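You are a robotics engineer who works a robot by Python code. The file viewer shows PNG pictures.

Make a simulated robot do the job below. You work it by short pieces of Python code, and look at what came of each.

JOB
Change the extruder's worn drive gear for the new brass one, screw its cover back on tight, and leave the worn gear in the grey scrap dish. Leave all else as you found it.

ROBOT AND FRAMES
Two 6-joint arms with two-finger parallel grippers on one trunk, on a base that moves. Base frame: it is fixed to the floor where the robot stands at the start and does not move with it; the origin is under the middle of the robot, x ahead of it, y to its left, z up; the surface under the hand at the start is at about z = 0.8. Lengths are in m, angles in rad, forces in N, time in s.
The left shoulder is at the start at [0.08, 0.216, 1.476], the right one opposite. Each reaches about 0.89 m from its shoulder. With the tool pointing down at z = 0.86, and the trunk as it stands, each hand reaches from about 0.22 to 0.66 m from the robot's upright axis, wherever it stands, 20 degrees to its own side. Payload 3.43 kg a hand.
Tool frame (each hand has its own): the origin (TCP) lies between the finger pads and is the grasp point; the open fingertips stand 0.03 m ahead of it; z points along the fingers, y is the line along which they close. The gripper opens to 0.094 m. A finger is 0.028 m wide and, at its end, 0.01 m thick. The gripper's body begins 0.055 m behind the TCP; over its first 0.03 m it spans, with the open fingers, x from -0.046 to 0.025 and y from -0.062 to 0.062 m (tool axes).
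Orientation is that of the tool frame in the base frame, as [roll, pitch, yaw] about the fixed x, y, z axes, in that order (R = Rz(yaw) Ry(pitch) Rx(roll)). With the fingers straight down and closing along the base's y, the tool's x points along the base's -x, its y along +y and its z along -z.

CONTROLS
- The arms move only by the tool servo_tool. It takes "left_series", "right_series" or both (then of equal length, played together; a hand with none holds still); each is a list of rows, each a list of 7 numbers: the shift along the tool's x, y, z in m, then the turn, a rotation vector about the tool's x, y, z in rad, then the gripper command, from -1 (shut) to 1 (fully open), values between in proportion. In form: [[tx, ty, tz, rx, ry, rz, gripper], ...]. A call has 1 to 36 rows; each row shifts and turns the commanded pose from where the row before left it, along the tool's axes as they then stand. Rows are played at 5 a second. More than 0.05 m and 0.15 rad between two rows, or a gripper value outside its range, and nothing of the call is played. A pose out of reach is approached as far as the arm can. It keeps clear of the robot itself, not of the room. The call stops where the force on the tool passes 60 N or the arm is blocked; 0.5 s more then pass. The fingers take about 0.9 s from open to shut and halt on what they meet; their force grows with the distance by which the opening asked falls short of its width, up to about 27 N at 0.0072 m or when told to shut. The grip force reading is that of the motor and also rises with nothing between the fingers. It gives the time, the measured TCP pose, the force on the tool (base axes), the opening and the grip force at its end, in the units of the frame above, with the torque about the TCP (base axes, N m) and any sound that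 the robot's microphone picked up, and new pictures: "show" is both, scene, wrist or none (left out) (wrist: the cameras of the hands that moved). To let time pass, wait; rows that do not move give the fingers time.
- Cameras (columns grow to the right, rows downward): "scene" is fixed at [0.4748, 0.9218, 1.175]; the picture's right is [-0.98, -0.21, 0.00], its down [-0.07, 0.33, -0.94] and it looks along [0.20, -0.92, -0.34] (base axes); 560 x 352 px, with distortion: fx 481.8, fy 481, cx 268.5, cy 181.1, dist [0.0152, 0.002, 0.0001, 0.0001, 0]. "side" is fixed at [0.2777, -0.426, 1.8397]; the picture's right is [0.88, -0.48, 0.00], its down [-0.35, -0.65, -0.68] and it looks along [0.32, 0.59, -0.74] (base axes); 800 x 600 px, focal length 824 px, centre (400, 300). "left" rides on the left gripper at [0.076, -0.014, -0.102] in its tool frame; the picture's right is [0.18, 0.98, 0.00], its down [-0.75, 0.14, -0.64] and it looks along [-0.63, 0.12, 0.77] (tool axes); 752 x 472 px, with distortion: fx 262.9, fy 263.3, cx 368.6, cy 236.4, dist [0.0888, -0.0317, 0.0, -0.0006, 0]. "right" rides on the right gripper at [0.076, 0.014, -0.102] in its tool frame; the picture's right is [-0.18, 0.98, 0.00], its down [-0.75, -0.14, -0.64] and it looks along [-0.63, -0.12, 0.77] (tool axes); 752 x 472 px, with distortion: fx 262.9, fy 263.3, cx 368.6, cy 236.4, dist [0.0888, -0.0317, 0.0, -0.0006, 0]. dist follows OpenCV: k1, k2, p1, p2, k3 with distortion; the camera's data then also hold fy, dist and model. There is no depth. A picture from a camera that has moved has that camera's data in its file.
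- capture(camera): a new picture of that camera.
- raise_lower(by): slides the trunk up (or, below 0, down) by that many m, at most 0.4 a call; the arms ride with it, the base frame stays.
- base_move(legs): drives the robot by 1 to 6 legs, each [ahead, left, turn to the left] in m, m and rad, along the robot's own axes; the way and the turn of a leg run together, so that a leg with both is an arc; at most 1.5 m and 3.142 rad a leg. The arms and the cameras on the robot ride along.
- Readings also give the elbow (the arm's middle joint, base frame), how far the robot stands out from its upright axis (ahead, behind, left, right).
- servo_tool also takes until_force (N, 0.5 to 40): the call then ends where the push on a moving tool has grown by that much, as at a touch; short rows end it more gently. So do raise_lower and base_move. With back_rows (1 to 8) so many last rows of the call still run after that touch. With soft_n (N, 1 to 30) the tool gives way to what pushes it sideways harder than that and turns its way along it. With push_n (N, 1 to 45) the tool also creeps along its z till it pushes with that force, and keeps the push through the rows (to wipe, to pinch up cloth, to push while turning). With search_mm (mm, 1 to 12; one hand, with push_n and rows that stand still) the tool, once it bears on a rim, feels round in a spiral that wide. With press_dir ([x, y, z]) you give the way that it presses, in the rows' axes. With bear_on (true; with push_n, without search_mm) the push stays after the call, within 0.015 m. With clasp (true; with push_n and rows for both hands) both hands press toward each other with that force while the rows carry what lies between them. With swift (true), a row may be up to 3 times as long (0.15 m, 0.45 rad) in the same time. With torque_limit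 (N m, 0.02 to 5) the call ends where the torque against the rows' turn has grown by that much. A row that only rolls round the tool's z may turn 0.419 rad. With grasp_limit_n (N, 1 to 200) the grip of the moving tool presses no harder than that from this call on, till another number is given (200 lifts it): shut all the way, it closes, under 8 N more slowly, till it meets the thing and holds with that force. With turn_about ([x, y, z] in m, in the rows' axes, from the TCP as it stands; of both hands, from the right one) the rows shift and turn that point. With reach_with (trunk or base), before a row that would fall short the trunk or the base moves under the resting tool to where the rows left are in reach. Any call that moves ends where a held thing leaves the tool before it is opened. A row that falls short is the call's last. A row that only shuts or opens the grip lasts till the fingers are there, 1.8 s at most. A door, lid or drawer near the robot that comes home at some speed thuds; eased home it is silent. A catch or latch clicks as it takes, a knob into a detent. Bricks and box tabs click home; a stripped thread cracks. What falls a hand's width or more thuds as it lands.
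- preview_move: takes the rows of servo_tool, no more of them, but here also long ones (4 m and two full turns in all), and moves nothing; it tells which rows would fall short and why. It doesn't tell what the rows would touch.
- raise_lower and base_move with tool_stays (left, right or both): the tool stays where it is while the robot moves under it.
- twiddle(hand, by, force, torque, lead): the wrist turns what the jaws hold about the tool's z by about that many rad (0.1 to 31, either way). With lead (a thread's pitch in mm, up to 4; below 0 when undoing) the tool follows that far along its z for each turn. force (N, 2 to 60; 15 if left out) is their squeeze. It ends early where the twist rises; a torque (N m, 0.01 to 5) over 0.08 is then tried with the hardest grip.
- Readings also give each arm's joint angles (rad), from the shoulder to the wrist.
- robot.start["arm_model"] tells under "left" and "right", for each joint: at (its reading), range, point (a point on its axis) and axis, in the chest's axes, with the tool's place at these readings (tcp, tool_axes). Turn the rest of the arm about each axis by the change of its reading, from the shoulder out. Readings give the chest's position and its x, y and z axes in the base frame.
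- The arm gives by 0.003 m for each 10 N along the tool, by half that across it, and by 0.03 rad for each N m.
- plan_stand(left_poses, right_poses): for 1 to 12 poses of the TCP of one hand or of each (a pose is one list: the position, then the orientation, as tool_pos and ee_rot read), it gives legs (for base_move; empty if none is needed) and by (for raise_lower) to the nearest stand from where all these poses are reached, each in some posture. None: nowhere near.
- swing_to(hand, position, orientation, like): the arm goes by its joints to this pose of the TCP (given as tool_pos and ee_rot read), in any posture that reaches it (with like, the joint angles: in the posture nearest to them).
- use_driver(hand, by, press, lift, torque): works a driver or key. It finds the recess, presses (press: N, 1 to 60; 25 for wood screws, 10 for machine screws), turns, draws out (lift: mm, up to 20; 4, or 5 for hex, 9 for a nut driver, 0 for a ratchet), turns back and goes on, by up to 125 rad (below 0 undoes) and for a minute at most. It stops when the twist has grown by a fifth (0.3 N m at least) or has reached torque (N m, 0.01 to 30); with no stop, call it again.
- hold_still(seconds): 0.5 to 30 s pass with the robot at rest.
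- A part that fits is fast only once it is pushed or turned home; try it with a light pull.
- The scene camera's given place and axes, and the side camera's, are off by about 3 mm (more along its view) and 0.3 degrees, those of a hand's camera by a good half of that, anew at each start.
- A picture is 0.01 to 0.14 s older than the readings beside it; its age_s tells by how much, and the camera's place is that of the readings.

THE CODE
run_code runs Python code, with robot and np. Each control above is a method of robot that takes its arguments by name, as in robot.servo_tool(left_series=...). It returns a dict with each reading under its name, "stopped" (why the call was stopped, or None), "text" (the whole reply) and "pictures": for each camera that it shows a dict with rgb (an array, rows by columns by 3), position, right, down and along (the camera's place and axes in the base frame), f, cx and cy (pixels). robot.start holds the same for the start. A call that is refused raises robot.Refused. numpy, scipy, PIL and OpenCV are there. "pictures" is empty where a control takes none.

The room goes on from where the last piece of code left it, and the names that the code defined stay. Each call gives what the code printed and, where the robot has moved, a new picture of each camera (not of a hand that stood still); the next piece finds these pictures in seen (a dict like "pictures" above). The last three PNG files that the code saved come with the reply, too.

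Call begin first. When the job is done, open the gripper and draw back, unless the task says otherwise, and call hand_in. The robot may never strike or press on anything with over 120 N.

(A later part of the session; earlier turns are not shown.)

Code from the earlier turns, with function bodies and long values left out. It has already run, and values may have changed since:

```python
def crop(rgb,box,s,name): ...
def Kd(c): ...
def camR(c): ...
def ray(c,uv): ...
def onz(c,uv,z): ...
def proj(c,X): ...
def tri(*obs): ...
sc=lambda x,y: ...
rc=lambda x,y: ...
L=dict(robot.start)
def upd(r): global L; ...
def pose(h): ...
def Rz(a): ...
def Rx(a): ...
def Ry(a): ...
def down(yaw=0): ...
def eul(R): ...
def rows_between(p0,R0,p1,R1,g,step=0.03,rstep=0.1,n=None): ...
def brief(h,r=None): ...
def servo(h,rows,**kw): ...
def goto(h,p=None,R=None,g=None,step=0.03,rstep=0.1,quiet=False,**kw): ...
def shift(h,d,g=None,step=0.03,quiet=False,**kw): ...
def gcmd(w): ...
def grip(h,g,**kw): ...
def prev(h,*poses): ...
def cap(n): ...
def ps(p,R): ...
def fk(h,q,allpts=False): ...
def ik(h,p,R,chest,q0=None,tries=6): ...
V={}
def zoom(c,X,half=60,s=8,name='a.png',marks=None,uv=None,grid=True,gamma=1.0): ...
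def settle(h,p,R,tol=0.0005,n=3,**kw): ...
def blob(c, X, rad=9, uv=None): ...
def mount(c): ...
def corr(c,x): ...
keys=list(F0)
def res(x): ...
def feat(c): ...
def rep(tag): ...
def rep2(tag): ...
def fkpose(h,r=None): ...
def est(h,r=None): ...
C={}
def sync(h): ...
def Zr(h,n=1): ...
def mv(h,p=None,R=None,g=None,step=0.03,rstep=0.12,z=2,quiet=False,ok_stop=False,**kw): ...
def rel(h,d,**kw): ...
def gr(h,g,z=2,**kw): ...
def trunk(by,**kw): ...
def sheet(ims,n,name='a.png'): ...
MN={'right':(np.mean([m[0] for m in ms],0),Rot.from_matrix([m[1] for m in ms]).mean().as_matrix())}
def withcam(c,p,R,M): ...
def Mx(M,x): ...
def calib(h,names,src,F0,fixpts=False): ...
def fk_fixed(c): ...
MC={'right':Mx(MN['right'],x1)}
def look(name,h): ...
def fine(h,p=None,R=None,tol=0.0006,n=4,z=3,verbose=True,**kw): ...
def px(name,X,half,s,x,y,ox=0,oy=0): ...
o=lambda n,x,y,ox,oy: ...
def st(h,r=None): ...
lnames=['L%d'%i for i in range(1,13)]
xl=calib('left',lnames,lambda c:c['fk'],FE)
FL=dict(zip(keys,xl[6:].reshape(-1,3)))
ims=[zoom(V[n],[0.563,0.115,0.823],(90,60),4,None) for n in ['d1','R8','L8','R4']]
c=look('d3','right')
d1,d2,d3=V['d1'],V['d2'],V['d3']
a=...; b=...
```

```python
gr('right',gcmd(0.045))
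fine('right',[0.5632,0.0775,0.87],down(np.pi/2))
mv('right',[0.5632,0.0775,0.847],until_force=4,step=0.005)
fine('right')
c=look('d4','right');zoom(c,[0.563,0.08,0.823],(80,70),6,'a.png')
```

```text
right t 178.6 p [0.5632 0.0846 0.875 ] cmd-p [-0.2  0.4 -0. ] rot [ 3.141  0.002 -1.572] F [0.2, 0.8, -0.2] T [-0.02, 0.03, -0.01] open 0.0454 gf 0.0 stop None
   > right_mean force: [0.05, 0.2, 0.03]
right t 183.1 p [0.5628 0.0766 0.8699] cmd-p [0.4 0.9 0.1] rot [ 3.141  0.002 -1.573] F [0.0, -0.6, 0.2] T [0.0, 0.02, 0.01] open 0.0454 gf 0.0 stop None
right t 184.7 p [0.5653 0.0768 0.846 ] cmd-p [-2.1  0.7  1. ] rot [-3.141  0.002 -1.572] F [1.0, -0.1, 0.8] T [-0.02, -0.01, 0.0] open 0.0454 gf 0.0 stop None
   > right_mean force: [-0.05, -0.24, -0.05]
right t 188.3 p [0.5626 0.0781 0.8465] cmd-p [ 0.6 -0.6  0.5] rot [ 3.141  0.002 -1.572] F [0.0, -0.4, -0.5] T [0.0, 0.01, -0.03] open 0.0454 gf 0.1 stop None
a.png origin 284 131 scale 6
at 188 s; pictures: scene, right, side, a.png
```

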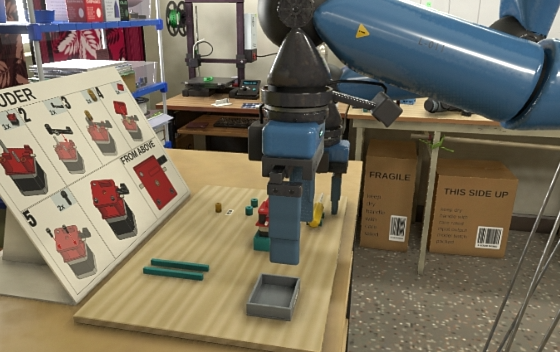

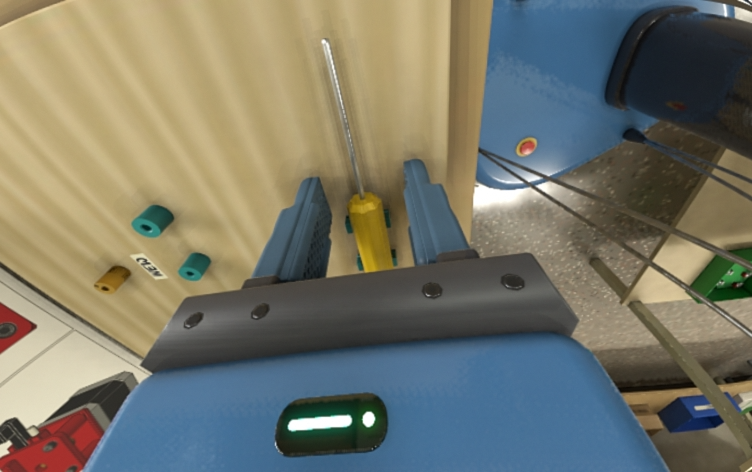

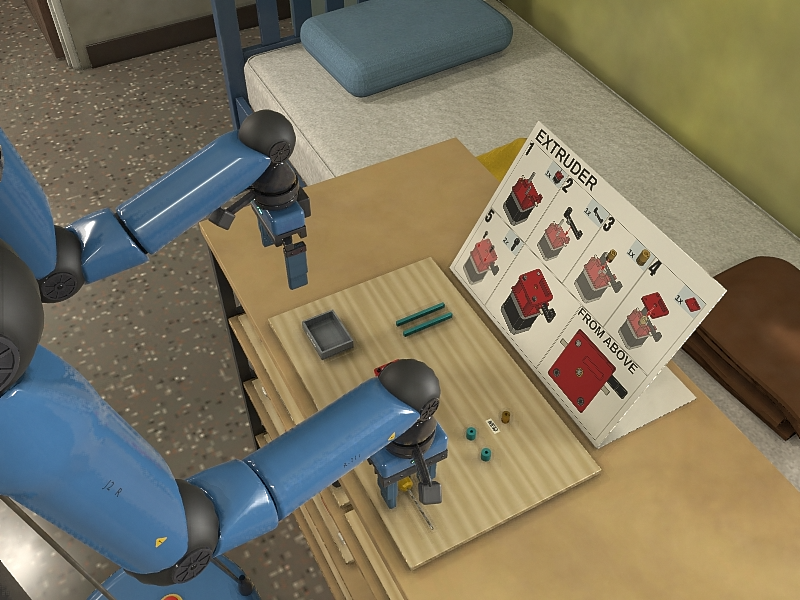

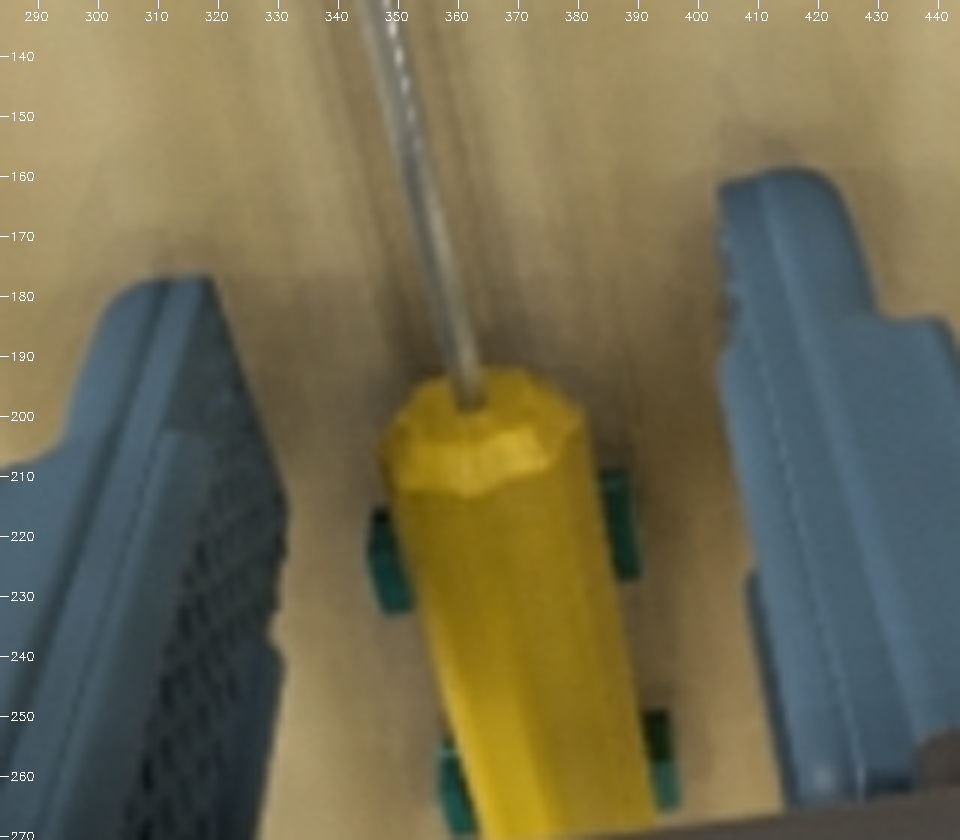

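```python
gr('right',-1,grasp_limit_n=8,z=4)
c=look('d5','right');a=zoom(c,[0.563,0.06,0.823],(60,110),4,None)
if L['right_opening']<0.023:
    gr('right',-1,grasp_limit_n=200,z=3)
    DRV_PICK=est('right')
    rel('right',[0,0,0.015],step=0.005)
    c=look('d6','right');b=zoom(c,None,(60,110),4,None,uv=proj(V['d5'],[0.563,0.06,0.823]))
    sheet([a,b],2)
```

```text
right t 191.5 p [0.5631 0.0777 0.847 ] cmd-p [ 0.1 -0.2  0. ] rot [-3.14   0.003 -1.574] F [2.4, 0.6, 0.6] T [0.04, -0.03, -0.04] open 0.0191 gf 6.7 stop None
   > right_mean force: [0.87, 0.06, 0.4]
right t 192.4 p [0.5634 0.0769 0.8467] cmd-p [-0.2  0.6  0.3] rot [-3.141  0.003 -1.573] F [3.8, 0.9, 1.1] T [0.03, -0.1, -0.05] open 0.0187 gf 26.7 stop None
   > right_mean force: [2.85, 0.29, 0.82]
right t 193.7 p [0.5614 0.0761 0.8611] cmd-p [1.8 1.4 0.9] rot [ 3.14   0.003 -1.568] F [-0.1, 0.3, -1.0] T [-0.04, 0.01, -0.01] open 0.0187 gf 27.2 stop None
   > right_mean force: [-0.05, 0.0, -0.13]
at 194 s; pictures: scene, right, side, a.png
```

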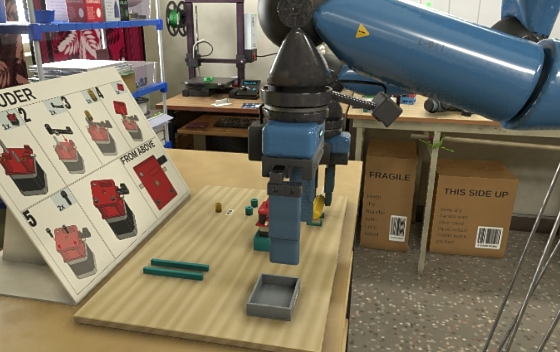

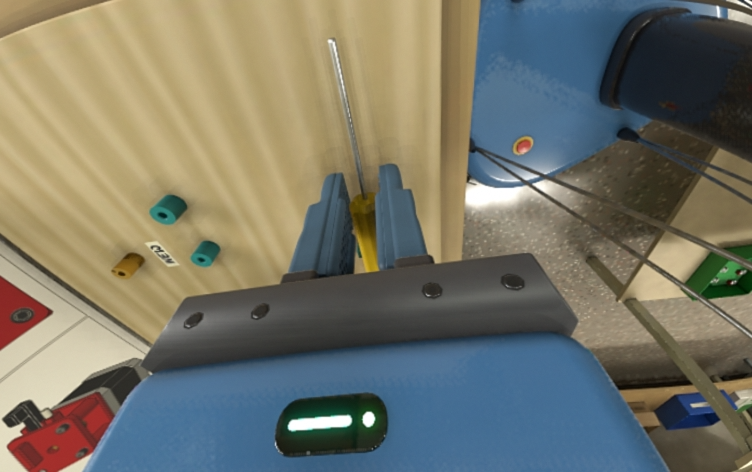

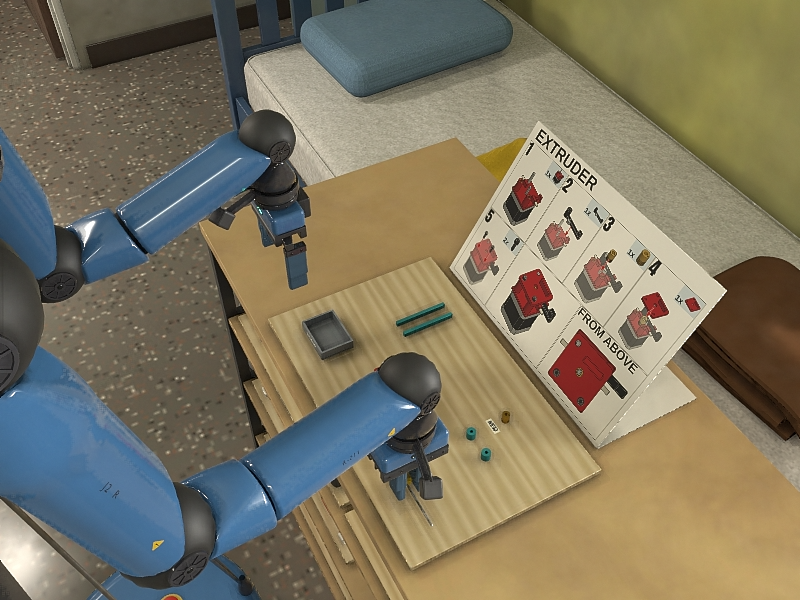

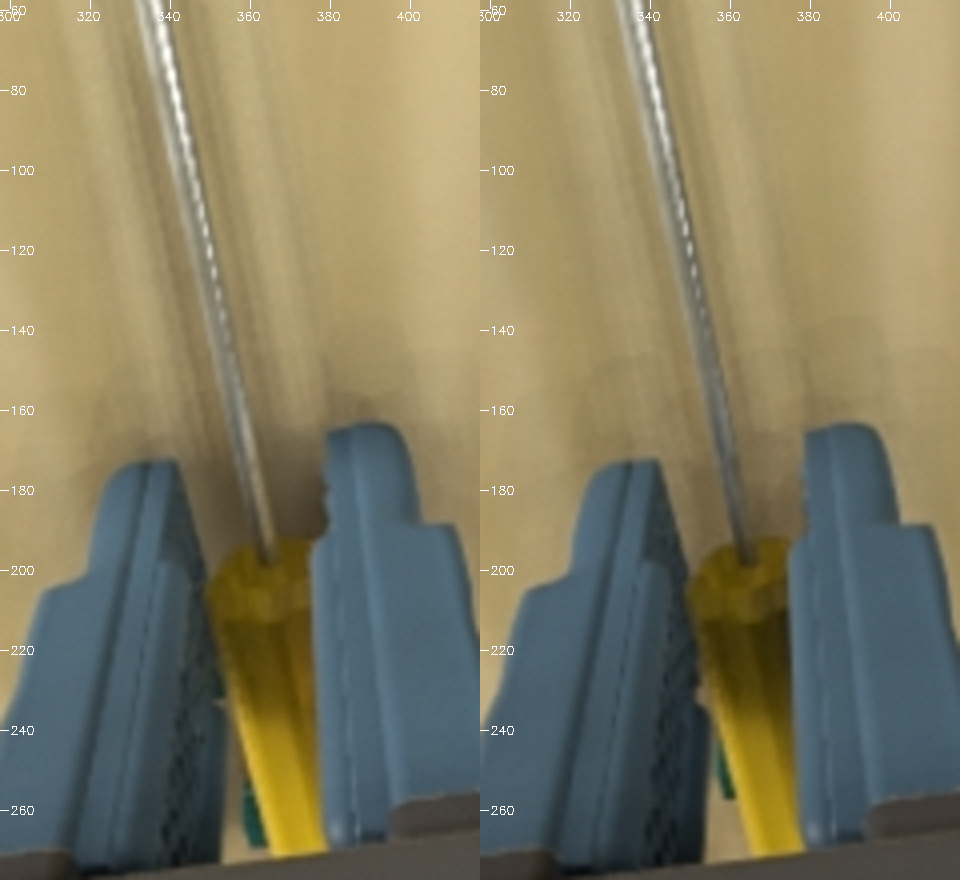

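```python
mv('right',[0.563,0.06,0.985],step=0.02)
RH=Rx(-np.pi/2)@down(np.pi/2);print(RH)
ch=np.array(L['chest position'])
for p,R in [([0.56,0.4,0.98],down(np.pi/2)),([0.56,0.33,0.97],Rx(-np.pi/4)@down(np.pi/2)),([0.563,0.25,0.964],RH),([0.563,0.11,0.964],RH)]:
    print(p,ik('left',np.array(p),R,ch,tries=4))
print(prev('left',([0.56,0.4,0.98],down(np.pi/2)),([0.563,0.25,0.964],RH),([0.563,0.11,0.964],RH)))
```

```text
right t 195.6 p [0.5642 0.058  0.9845] cmd-p [-1.2  2.   0.5] rot [ 3.141  0.003 -1.572] F [1.2, 0.4, -0.6] T [-0.01, 0.02, 0.0] open 0.0187 gf 27.4 stop None
   > right_mean force: [0.1, -0.47, 0.23]
[[-0. -1.  0.]
 [-0.  0. -1.]
 [ 1. -0. -0.]]
[0.56, 0.4, 0.98] [array([-0.0438,  0.0507,  1.8589,  0.0001, -1.9099,  1.6146])]
[0.56, 0.33, 0.97] [array([ 0.1591,  0.0407,  1.6499,  0.7923, -1.768 ,  1.5437]), array([ 0.1596,  0.0406,  1.65  , -2.3492,  1.7683, -1.5981])]
[0.563, 0.25, 0.964] [array([ 0.105 ,  0.1592,  1.0096,  1.5297, -1.6674,  1.167 ]), array([ 0.1053,  0.1591,  1.0094, -1.6121,  1.6676, -1.9748])]
[0.563, 0.11, 0.964] [array([-0.2667,  0.1987,  0.9558,  1.6809, -1.3273,  1.1412]), array([-0.2665,  0.1986,  0.9556, -1.4607,  1.3276, -2.0006])]
every row is in reach
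at 196 s; pictures: scene, right, side
```

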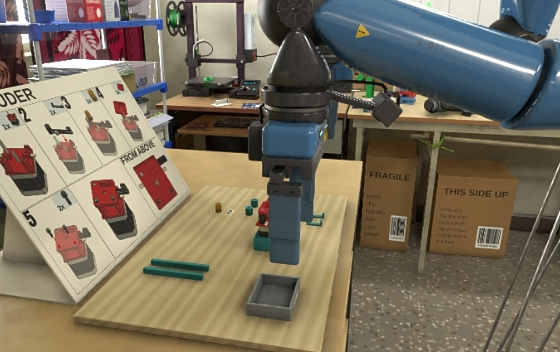

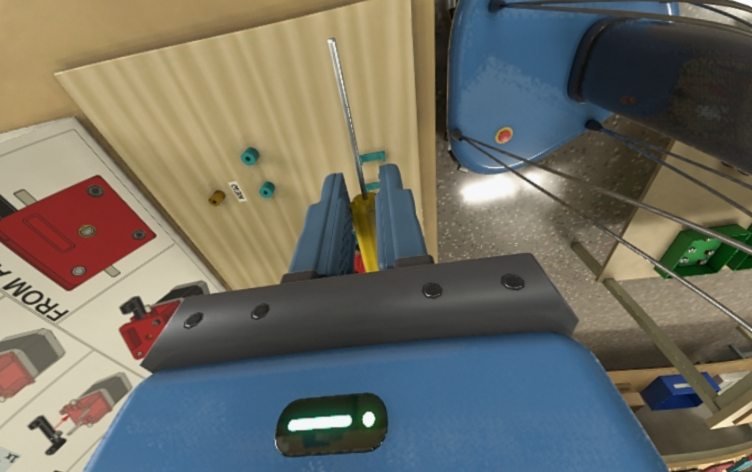

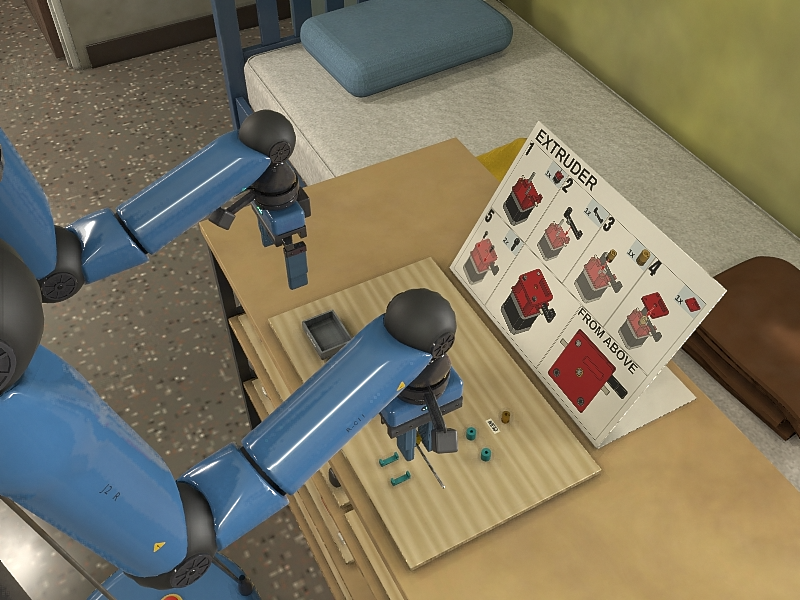

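```python
fine('right')
mv('left',[0.56,0.4,0.98],down(np.pi/2),g=gcmd(0.05),quiet=True)
mv('left',[0.563,0.25,0.964],RH,z=3)
fine('left',[0.563,0.19,0.964],RH)
c=look('h1','left');zoom(c,[0.563,0.1,0.964],(80,80),6,'a.png',marks=[[0.563,0.14,0.964],[0.563,0.06,0.964]])
```

```text
right t 196.5 p [0.5635 0.0601 0.9845] cmd-p [-0.5 -0.1  0.5] rot [ 3.139  0.003 -1.569] F [-0.3, 0.4, 0.1] T [-0.04, 0.0, -0.01] open 0.0187 gf 26.9 stop None
left t 203.3 p [0.5646 0.2505 0.9627] cmd-p [-1.6 -0.5  1.3] rot [-0.879 -1.569  2.454] F [-0.1, 0.8, 0.2] T [0.0, 0.0, 0.0] open 0.0504 gf 0.2 stop None
   > left_mean force: [-0.04, -0.36, -0.39]
left t 207.1 p [0.5627 0.1894 0.9634] cmd-p [0.3 0.6 0.6] rot [ 2.378 -1.57  -0.805] F [-0.5, 1.0, 0.3] T [0.03, -0.03, -0.01] open 0.0504 gf 0.0 stop None
a.png origin 286 68 scale 6
at 207 s; pictures: scene, left, side, a.png
```

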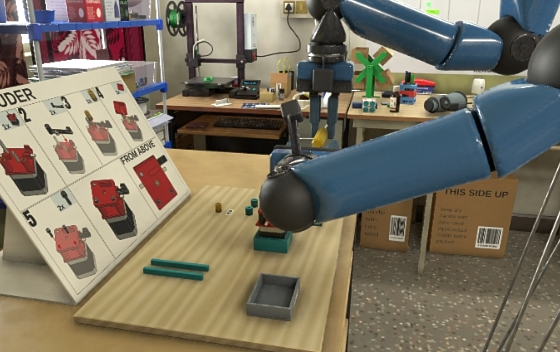

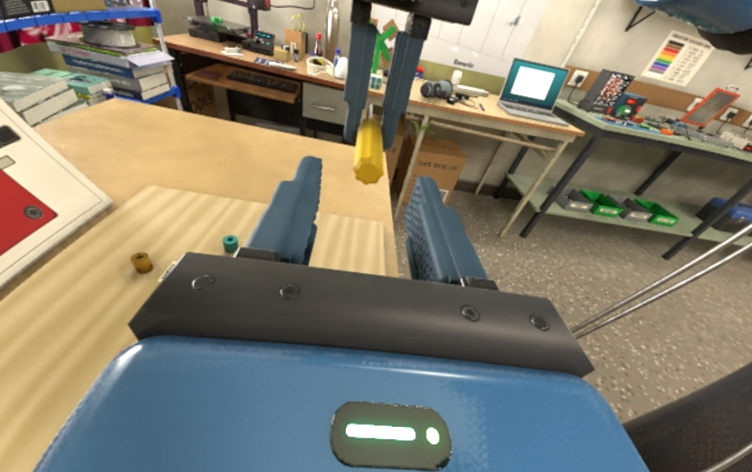

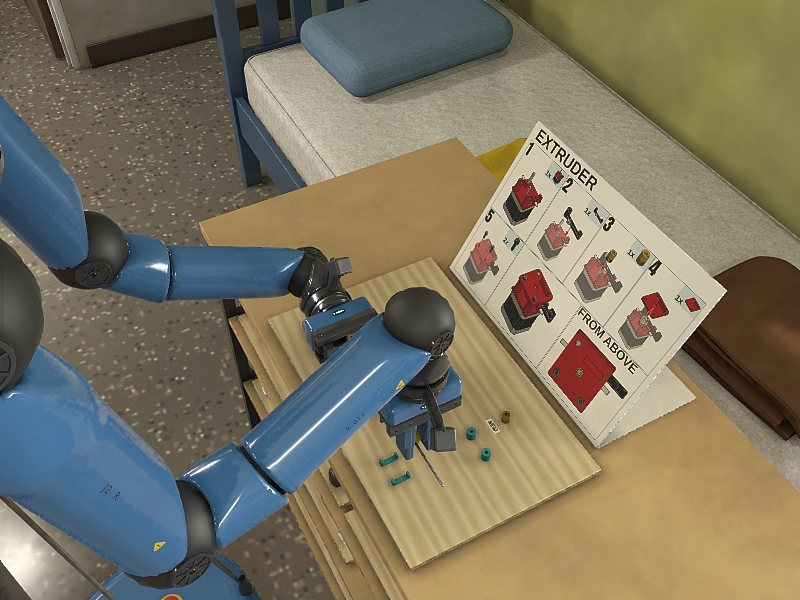

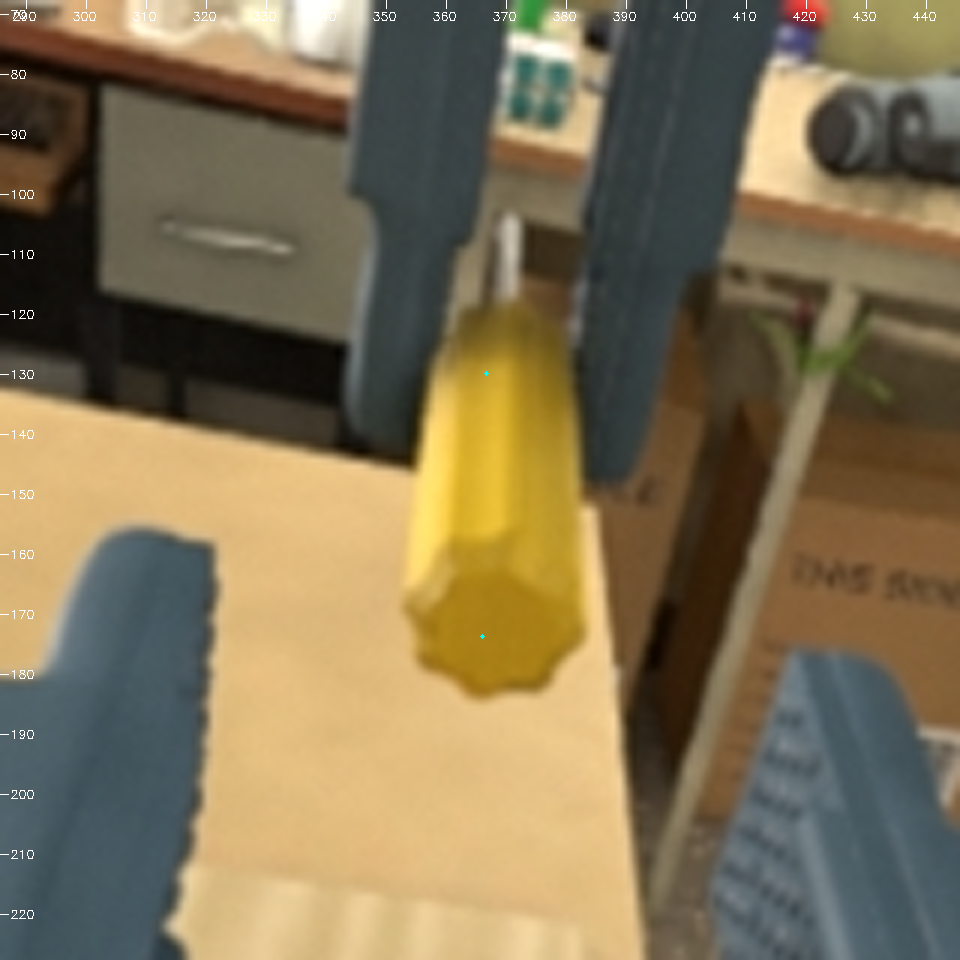

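```python
def ony(c,uv,y):
    o,v=ray(c,uv); return o+v*(y-o[1])/v[1]
h1=V['h1'];h2=look('h2','right')
print('tip',tri((h1,(371,103.3)),(h2,(332.3,38.5))))
print('butt',ony(h1,(368,172.5),0.140))
print('front',ony(h2,(364,199),0.058))
fine('left',[0.562,0.16,0.99],RH,n=1)
h3=look('h3','left')
a=zoom(h3,[0.563,0.1,0.964],(40,60),8,None,marks=[[0.563,0.14,0.964],[0.563,-0.009,0.964]])
b=zoom(h2,None,(40,60),8,None,uv=(335,70))
sheet([a,b],2)
```

```text
tip (array([ 0.5589, -0.0104,  0.9676]), [0.44, 0.44])
butt [0.5618 0.14   0.965 ]
front [0.5607 0.058  0.9649]
left t 209.1 p [0.5633 0.1592 0.9893] cmd-p [-1.3  0.8  0.7] rot [ 1.641 -1.569 -0.066] F [0.4, 0.2, 0.0] T [-0.01, 0.03, -0.01] open 0.0504 gf 0.1 stop None
at 209 s; pictures: scene, left, side, a.png
```

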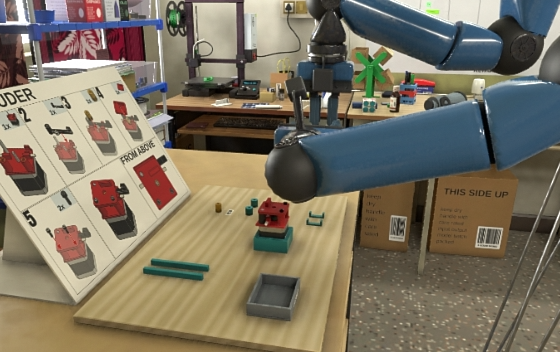

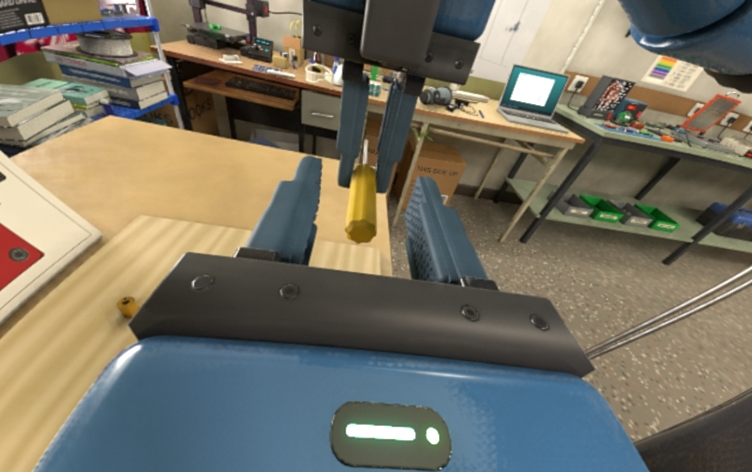

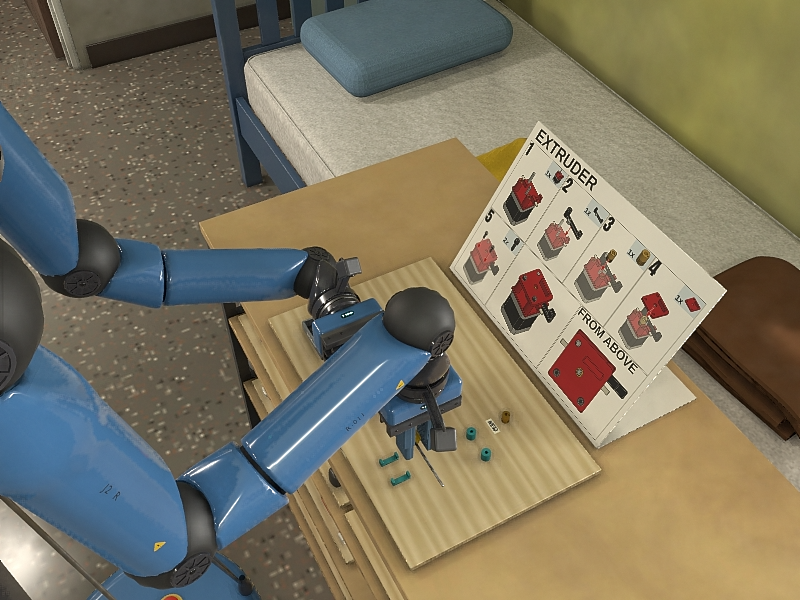

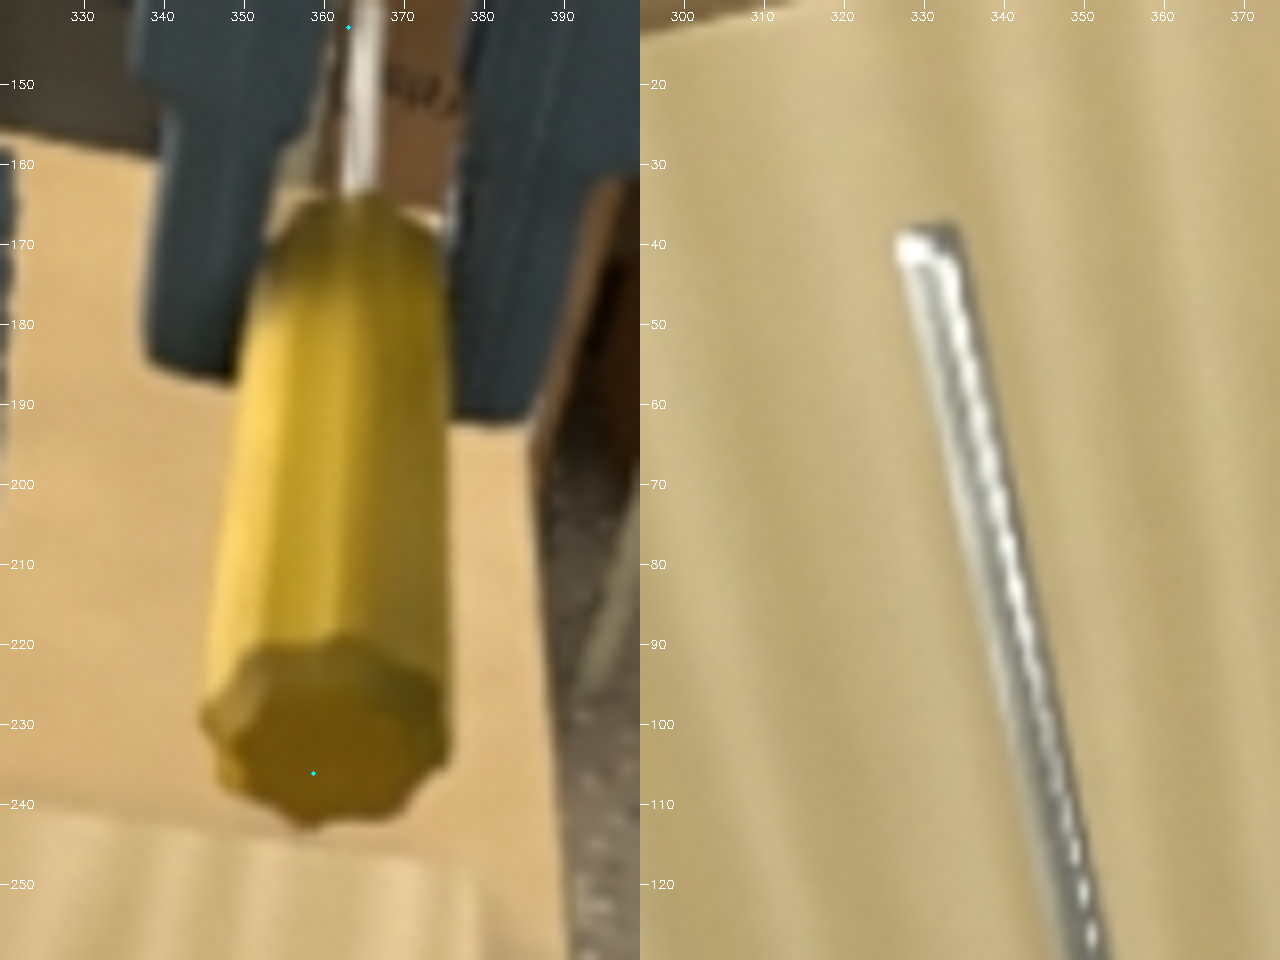

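```python
def tool_cam(h,M=None):
    c=dict(V['h2'] if h=='right' else V['h3']);return withcam(c,np.zeros(3),np.eye(3),M or MC[h])
print('tip h3',tri((h1,(371,103.3)),(h2,(330.5,38.5))),tri((h1,(368,172.5)),(h3,(360.5,234.2))))
ims=[]
for h,n in (('right','d4'),('left','h1')):
    c=withcam(V[n],np.zeros(3),np.eye(3),MC[h]);w=V[n]['L'][h+'_opening']/2
    pts=[[sx*0.014,sy*w,0.03] for sx in (1,-1) for sy in (1,-1)]
    print(h,MC[h][0],proj(c,pts),proj(withcam(V[n],np.zeros(3),np.eye(3),MN[h]),pts))
    ims.append(zoom(c,[0,0,0.03],(80,40),8,None,marks=pts))
sheet(ims,1)
```

```text
tip h3 (array([ 0.5592, -0.0105,  0.9677]), [0.13, 0.13]) (array([0.5618, 0.1377, 0.9638]), [0.18, 0.18])
right [ 0.0759  0.0166 -0.1019] [[401.5652 161.8938]
 [318.7289 176.5235]
 [406.4186 206.0231]
 [332.8204 217.5374]] [[405.9592 162.2024]
 [323.0072 176.8036]
 [410.2772 206.315 ]
 [336.5638 217.7786]]
left [ 0.0753 -0.0128 -0.1021] [[415.7304 175.4902]
 [322.9644 159.0676]
 [401.9956 216.7422]
 [319.6031 203.9404]] [[418.8096 176.5405]
 [326.6707 160.3884]
 [404.8374 217.4962]
 [322.957  204.8539]]
at 209 s; pictures: a.png
```

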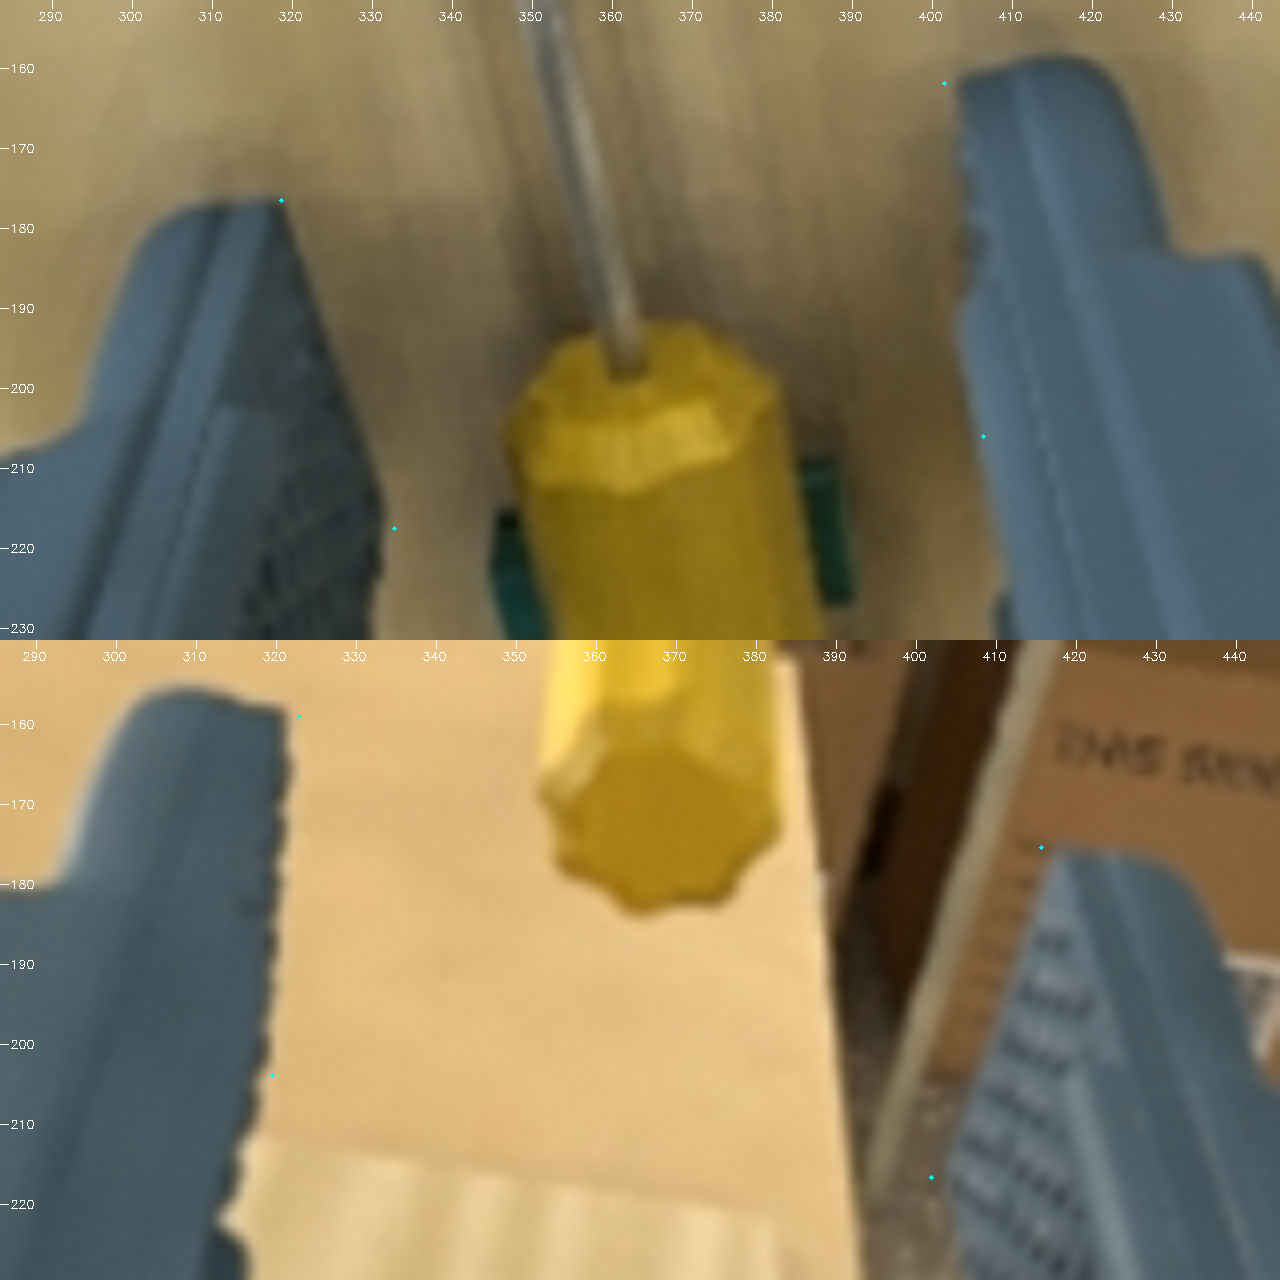

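```python
B=np.array([0.5618,0.138,0.9642]);T=np.array([0.5592,-0.0105,0.9677])
az=(T-B)/np.linalg.norm(T-B)
def frame(z,xhint):
    z=np.array(z,float)/np.linalg.norm(z);y=np.cross(z,xhint);y/=np.linalg.norm(y);return np.array([np.cross(y,z),y,z]).T
RH2=frame(az,[0,0,1.])
fine('left',B-az*0.03,RH2)
print(prev('left',(B+az*0.027,RH2)))
mv('left',B+az*0.027,RH2,until_force=4,step=0.01)
fine('left');st('right')
h4=look('h4','left');h5=look('h5','right')
zoom(h4,[0.562,0.08,0.965],(70,90),5,'a.png',marks=[C['left'][0]+az*t for t in np.arange(-0.02,0.125,0.01)])
```

```text
left t 212.1 p [0.5627 0.168  0.963 ] cmd-p [-0.4 -0.   0.5] rot [-0.187 -1.549  1.735] F [0.0, 0.4, -0.7] T [-0.01, 0.01, -0.01] open 0.0504 gf 0.0 stop None
every row is in reach
left t 215.1 p [0.5619 0.1097 0.9651] cmd-p [-0.6  1.3 -0.2] rot [-0.203 -1.548  1.751] F [-0.1, 0.0, -1.0] T [0.01, -0.02, -0.02] open 0.0504 gf 0.0 stop None
   > left_mean force: [-0.02, -0.01, -0.3]
left t 215.9 p [0.5615 0.111  0.9644] cmd-p [-0.1 -0.   0.5] rot [-0.161 -1.548  1.71 ] F [0.4, -1.1, -0.7] T [-0.02, 0.03, 0.0] open 0.0504 gf 0.0 stop None
right t 215.9 p [0.561  0.0593 0.9852] cmd-p [ 2.   0.7 -0.2] rot [ 3.139  0.003 -1.569] F [-0.5, -0.1, -1.5] T [-0.04, 0.02, 0.02] open 0.0187 gf 27.3 stop None
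a.png origin 294 99 scale 5
at 216 s; pictures: scene, left, side, a.png
```

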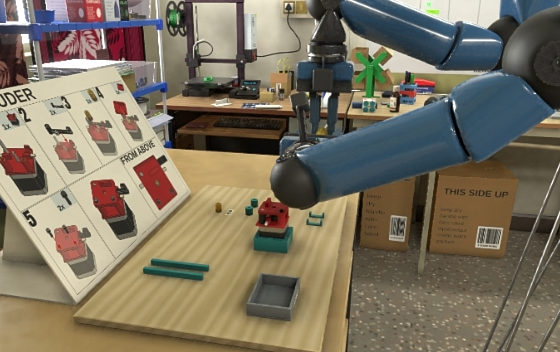

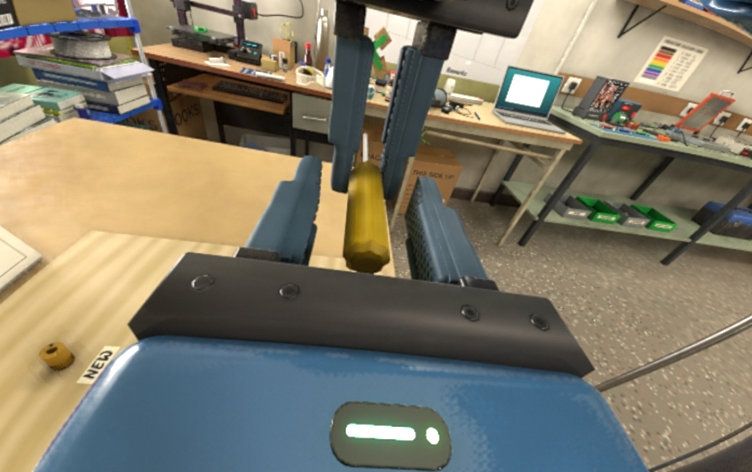

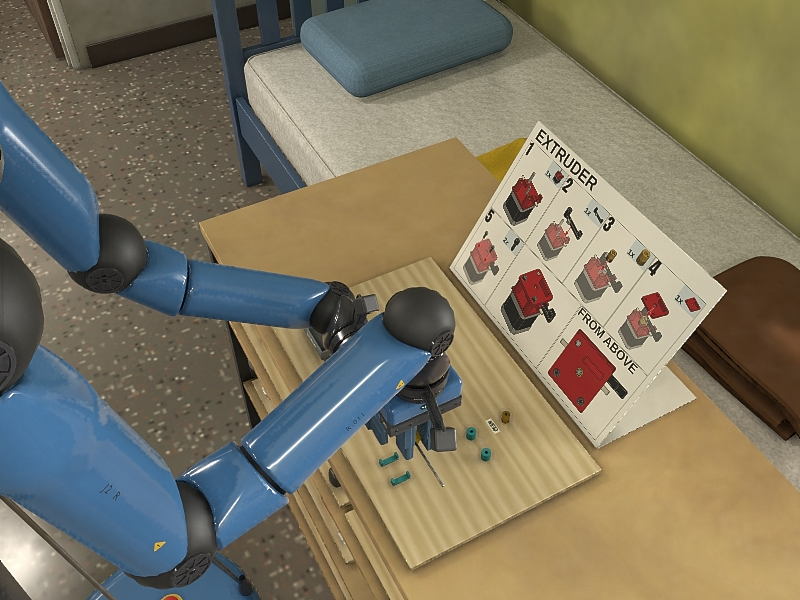

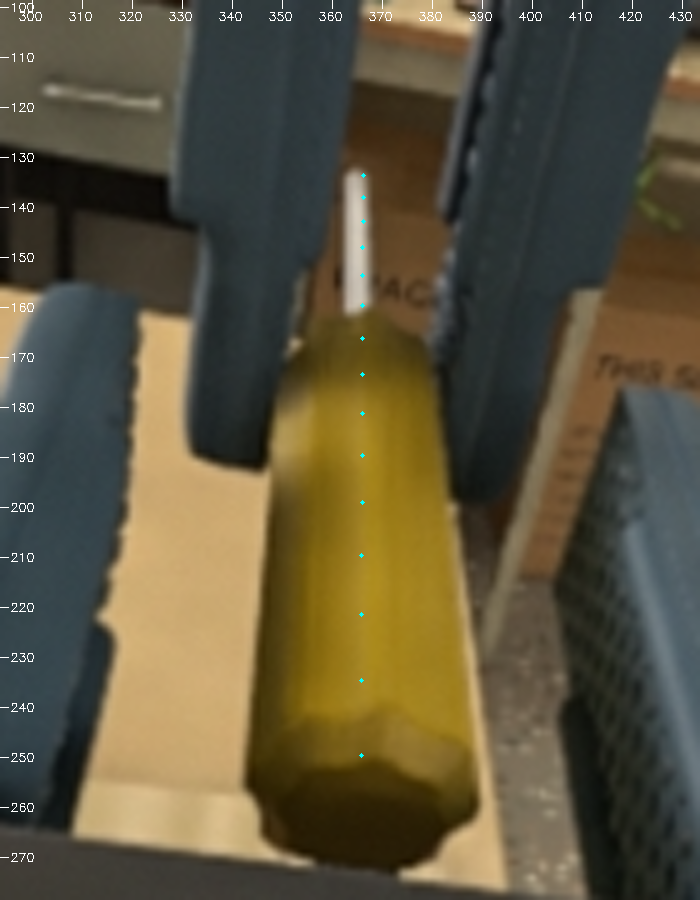

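```python
gr('left',-1,grasp_limit_n=8,z=4);st('right')
gr('left',-1,grasp_limit_n=200,z=2);st('right')
HO=(est('left'),est('right'))
if 0.016<L['left_opening']<0.022:
    gr('right',gcmd(0.05),z=3);st('left')
    mv('left',C['left'][0]-az*0.03,step=0.01)
    h6=look('h6','left')
    zoom(h6,est('left')[0]+az*0.03,(70,90),5,'a.png',marks=[est('left')[0]+est('left')[1][:,2]*t for t in np.arange(-0.02,0.125,0.01)])
    look('h7','right')
```

```text
left t 219.3 p [0.5616 0.1106 0.9644] cmd-p [-0.3  0.5  0.5] rot [-0.106 -1.548  1.656] F [-3.1, 0.4, -0.6] T [0.0, 0.0, 0.09] open 0.0196 gf 5.5 stop None
   > left_mean force: [-0.55, 0.33, 0.09]
right t 219.3 p [0.5616 0.0596 0.9858] cmd-p [ 1.4  0.4 -0.8] rot [-3.14   0.002 -1.577] F [2.1, -1.3, -0.1] T [-0.05, -0.06, -0.18] open 0.0187 gf 27.1 stop None
left t 220.2 p [0.5615 0.1111 0.9636] cmd-p [-0.2 -0.1  1.2] rot [-0.059 -1.549  1.613] F [-2.1, 0.0, 0.6] T [-0.01, -0.02, 0.04] open 0.019 gf 27.1 stop None
   > left_mean force: [-2.13, 0.81, 0.16]
right t 220.2 p [0.5612 0.0597 0.9858] cmd-p [ 1.8  0.3 -0.8] rot [ 3.141  0.003 -1.575] F [2.2, -1.0, -0.7] T [-0.02, -0.02, -0.17] open 0.0187 gf 26.8 stop None
right t 222.1 p [0.5611 0.0598 0.9858] cmd-p [ 1.9  0.2 -0.8] rot [ 3.141  0.003 -1.572] F [0.0, 0.4, 0.8] T [-0.02, 0.01, -0.01] open 0.0497 gf 0.1 stop None
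   > right_mean force: [0.39, 0.1, -0.08]
left t 222.1 p [0.5627 0.1109 0.965 ] cmd-p [-1.4  0.1 -0.1] rot [-0.069 -1.549  1.621] F [0.4, -1.0, 1.1] T [0.04, 0.01, 0.03] open 0.019 gf 26.8 stop None
left t 223.2 p [0.5621 0.1401 0.9643] cmd-p [-0.3  0.9 -0.1] rot [-0.022 -1.549  1.575] F [0.8, 0.3, -0.2] T [0.03, -0.04, -0.03] open 0.019 gf 26.4 stop None
   > left_mean force: [-0.07, 0.31, 0.42]
a.png origin 296 100 scale 5
at 223 s; pictures: scene, right, left, side, a.png
```

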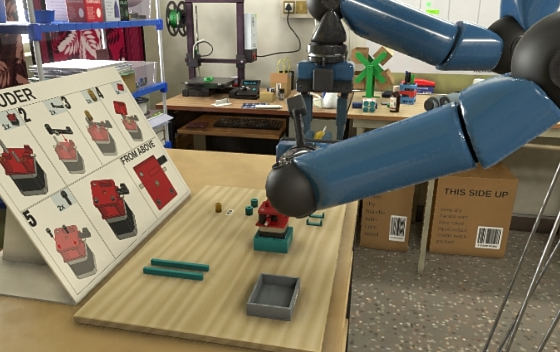

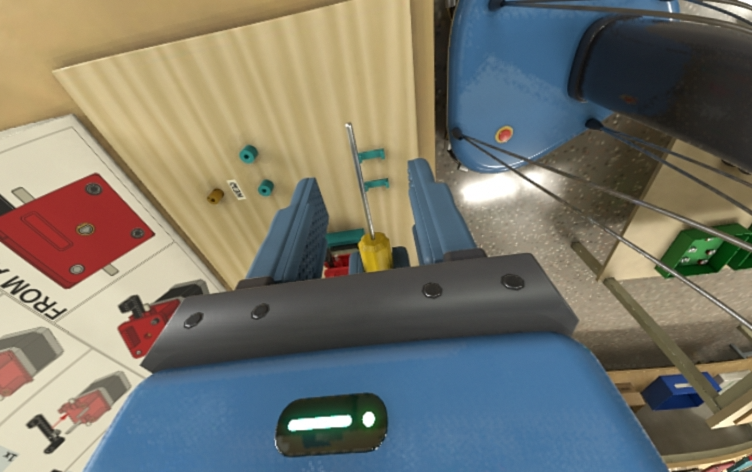

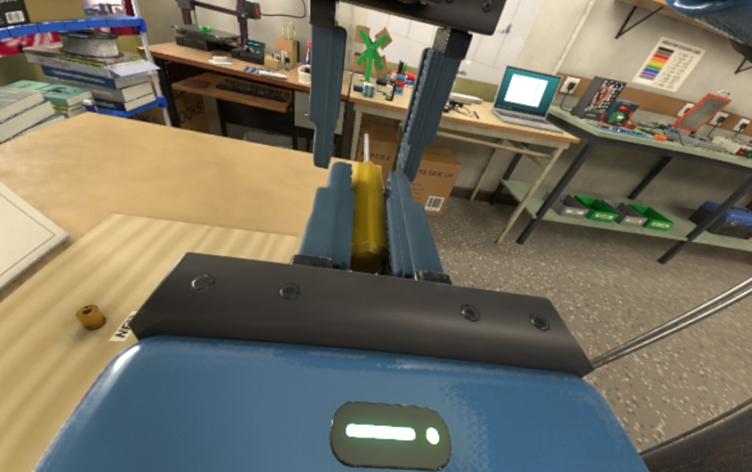

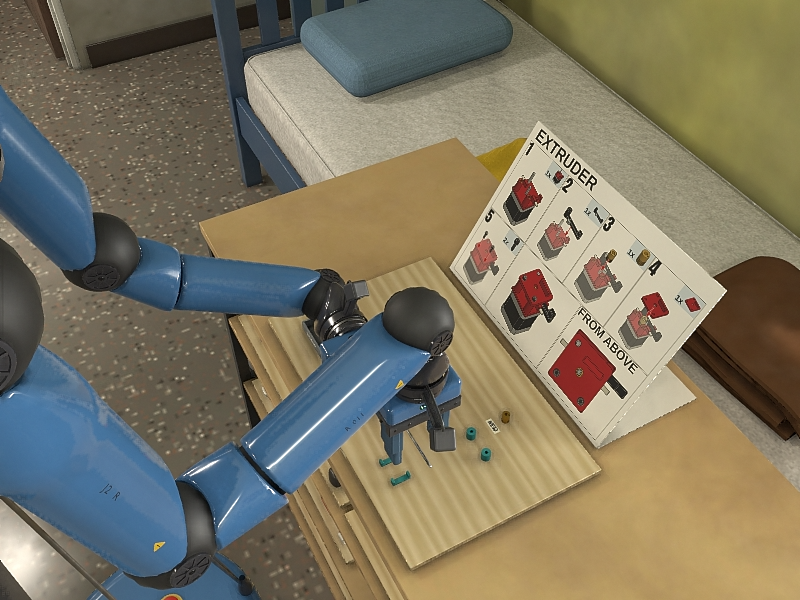

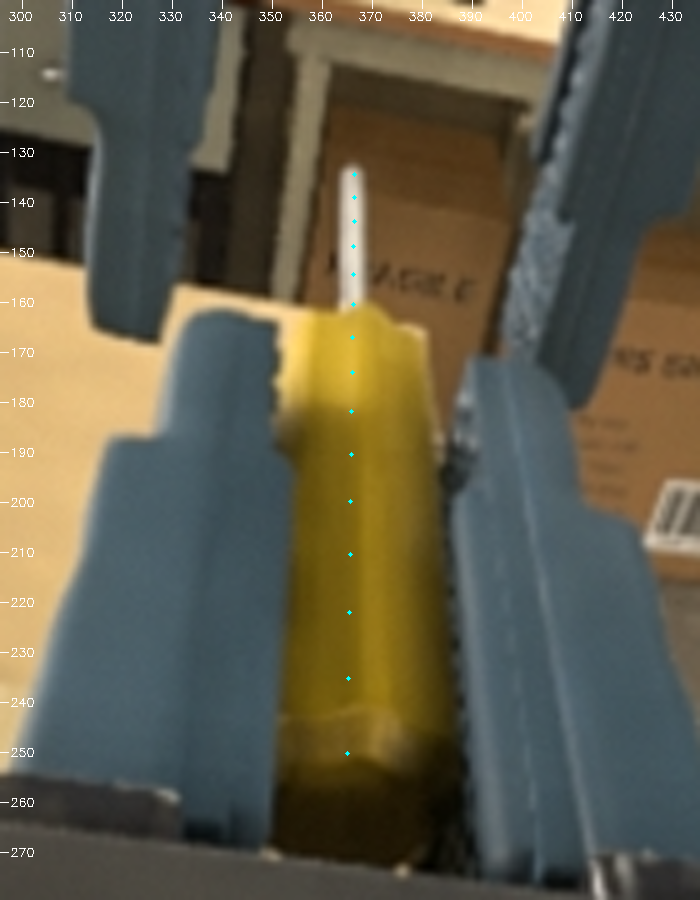

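```python
mv('left',C['left'][0]-az*0.04,step=0.01,quiet=True)
ims=[]
for i,a in enumerate((0,1.4,0,-1.4,0)):
    mv('left',R=RH2@Rz(a),quiet=True,z=4)
    c=look('ro%d'%i,'right');p,R=est('left');c['lp']=(p,R)
    tp=p+R[:,2]*0.122;print(a,p,tp,proj(c,tp))
    ims.append(zoom(c,None,(15,30),8,None,uv=(365,200),marks=[tp,p+R[:,2]*0.11]))
sheet(ims,5)
```

```text
0 [0.561  0.18   0.9632] [0.5586 0.058  0.9659] [368.2562 197.9674]
1.4 [0.5626 0.1814 0.9637] [0.5601 0.0594 0.9665] [365.9839 201.3614]
0 [0.5623 0.1814 0.9626] [0.5599 0.0595 0.9654] [366.6101 200.1679]
-1.4 [0.5612 0.1807 0.964 ] [0.5589 0.0587 0.9663] [367.7136 199.6995]
0 [0.5626 0.1821 0.9634] [0.5602 0.0602 0.9663] [366.0724 202.2872]
at 239 s; pictures: scene, left, side, a.png
```

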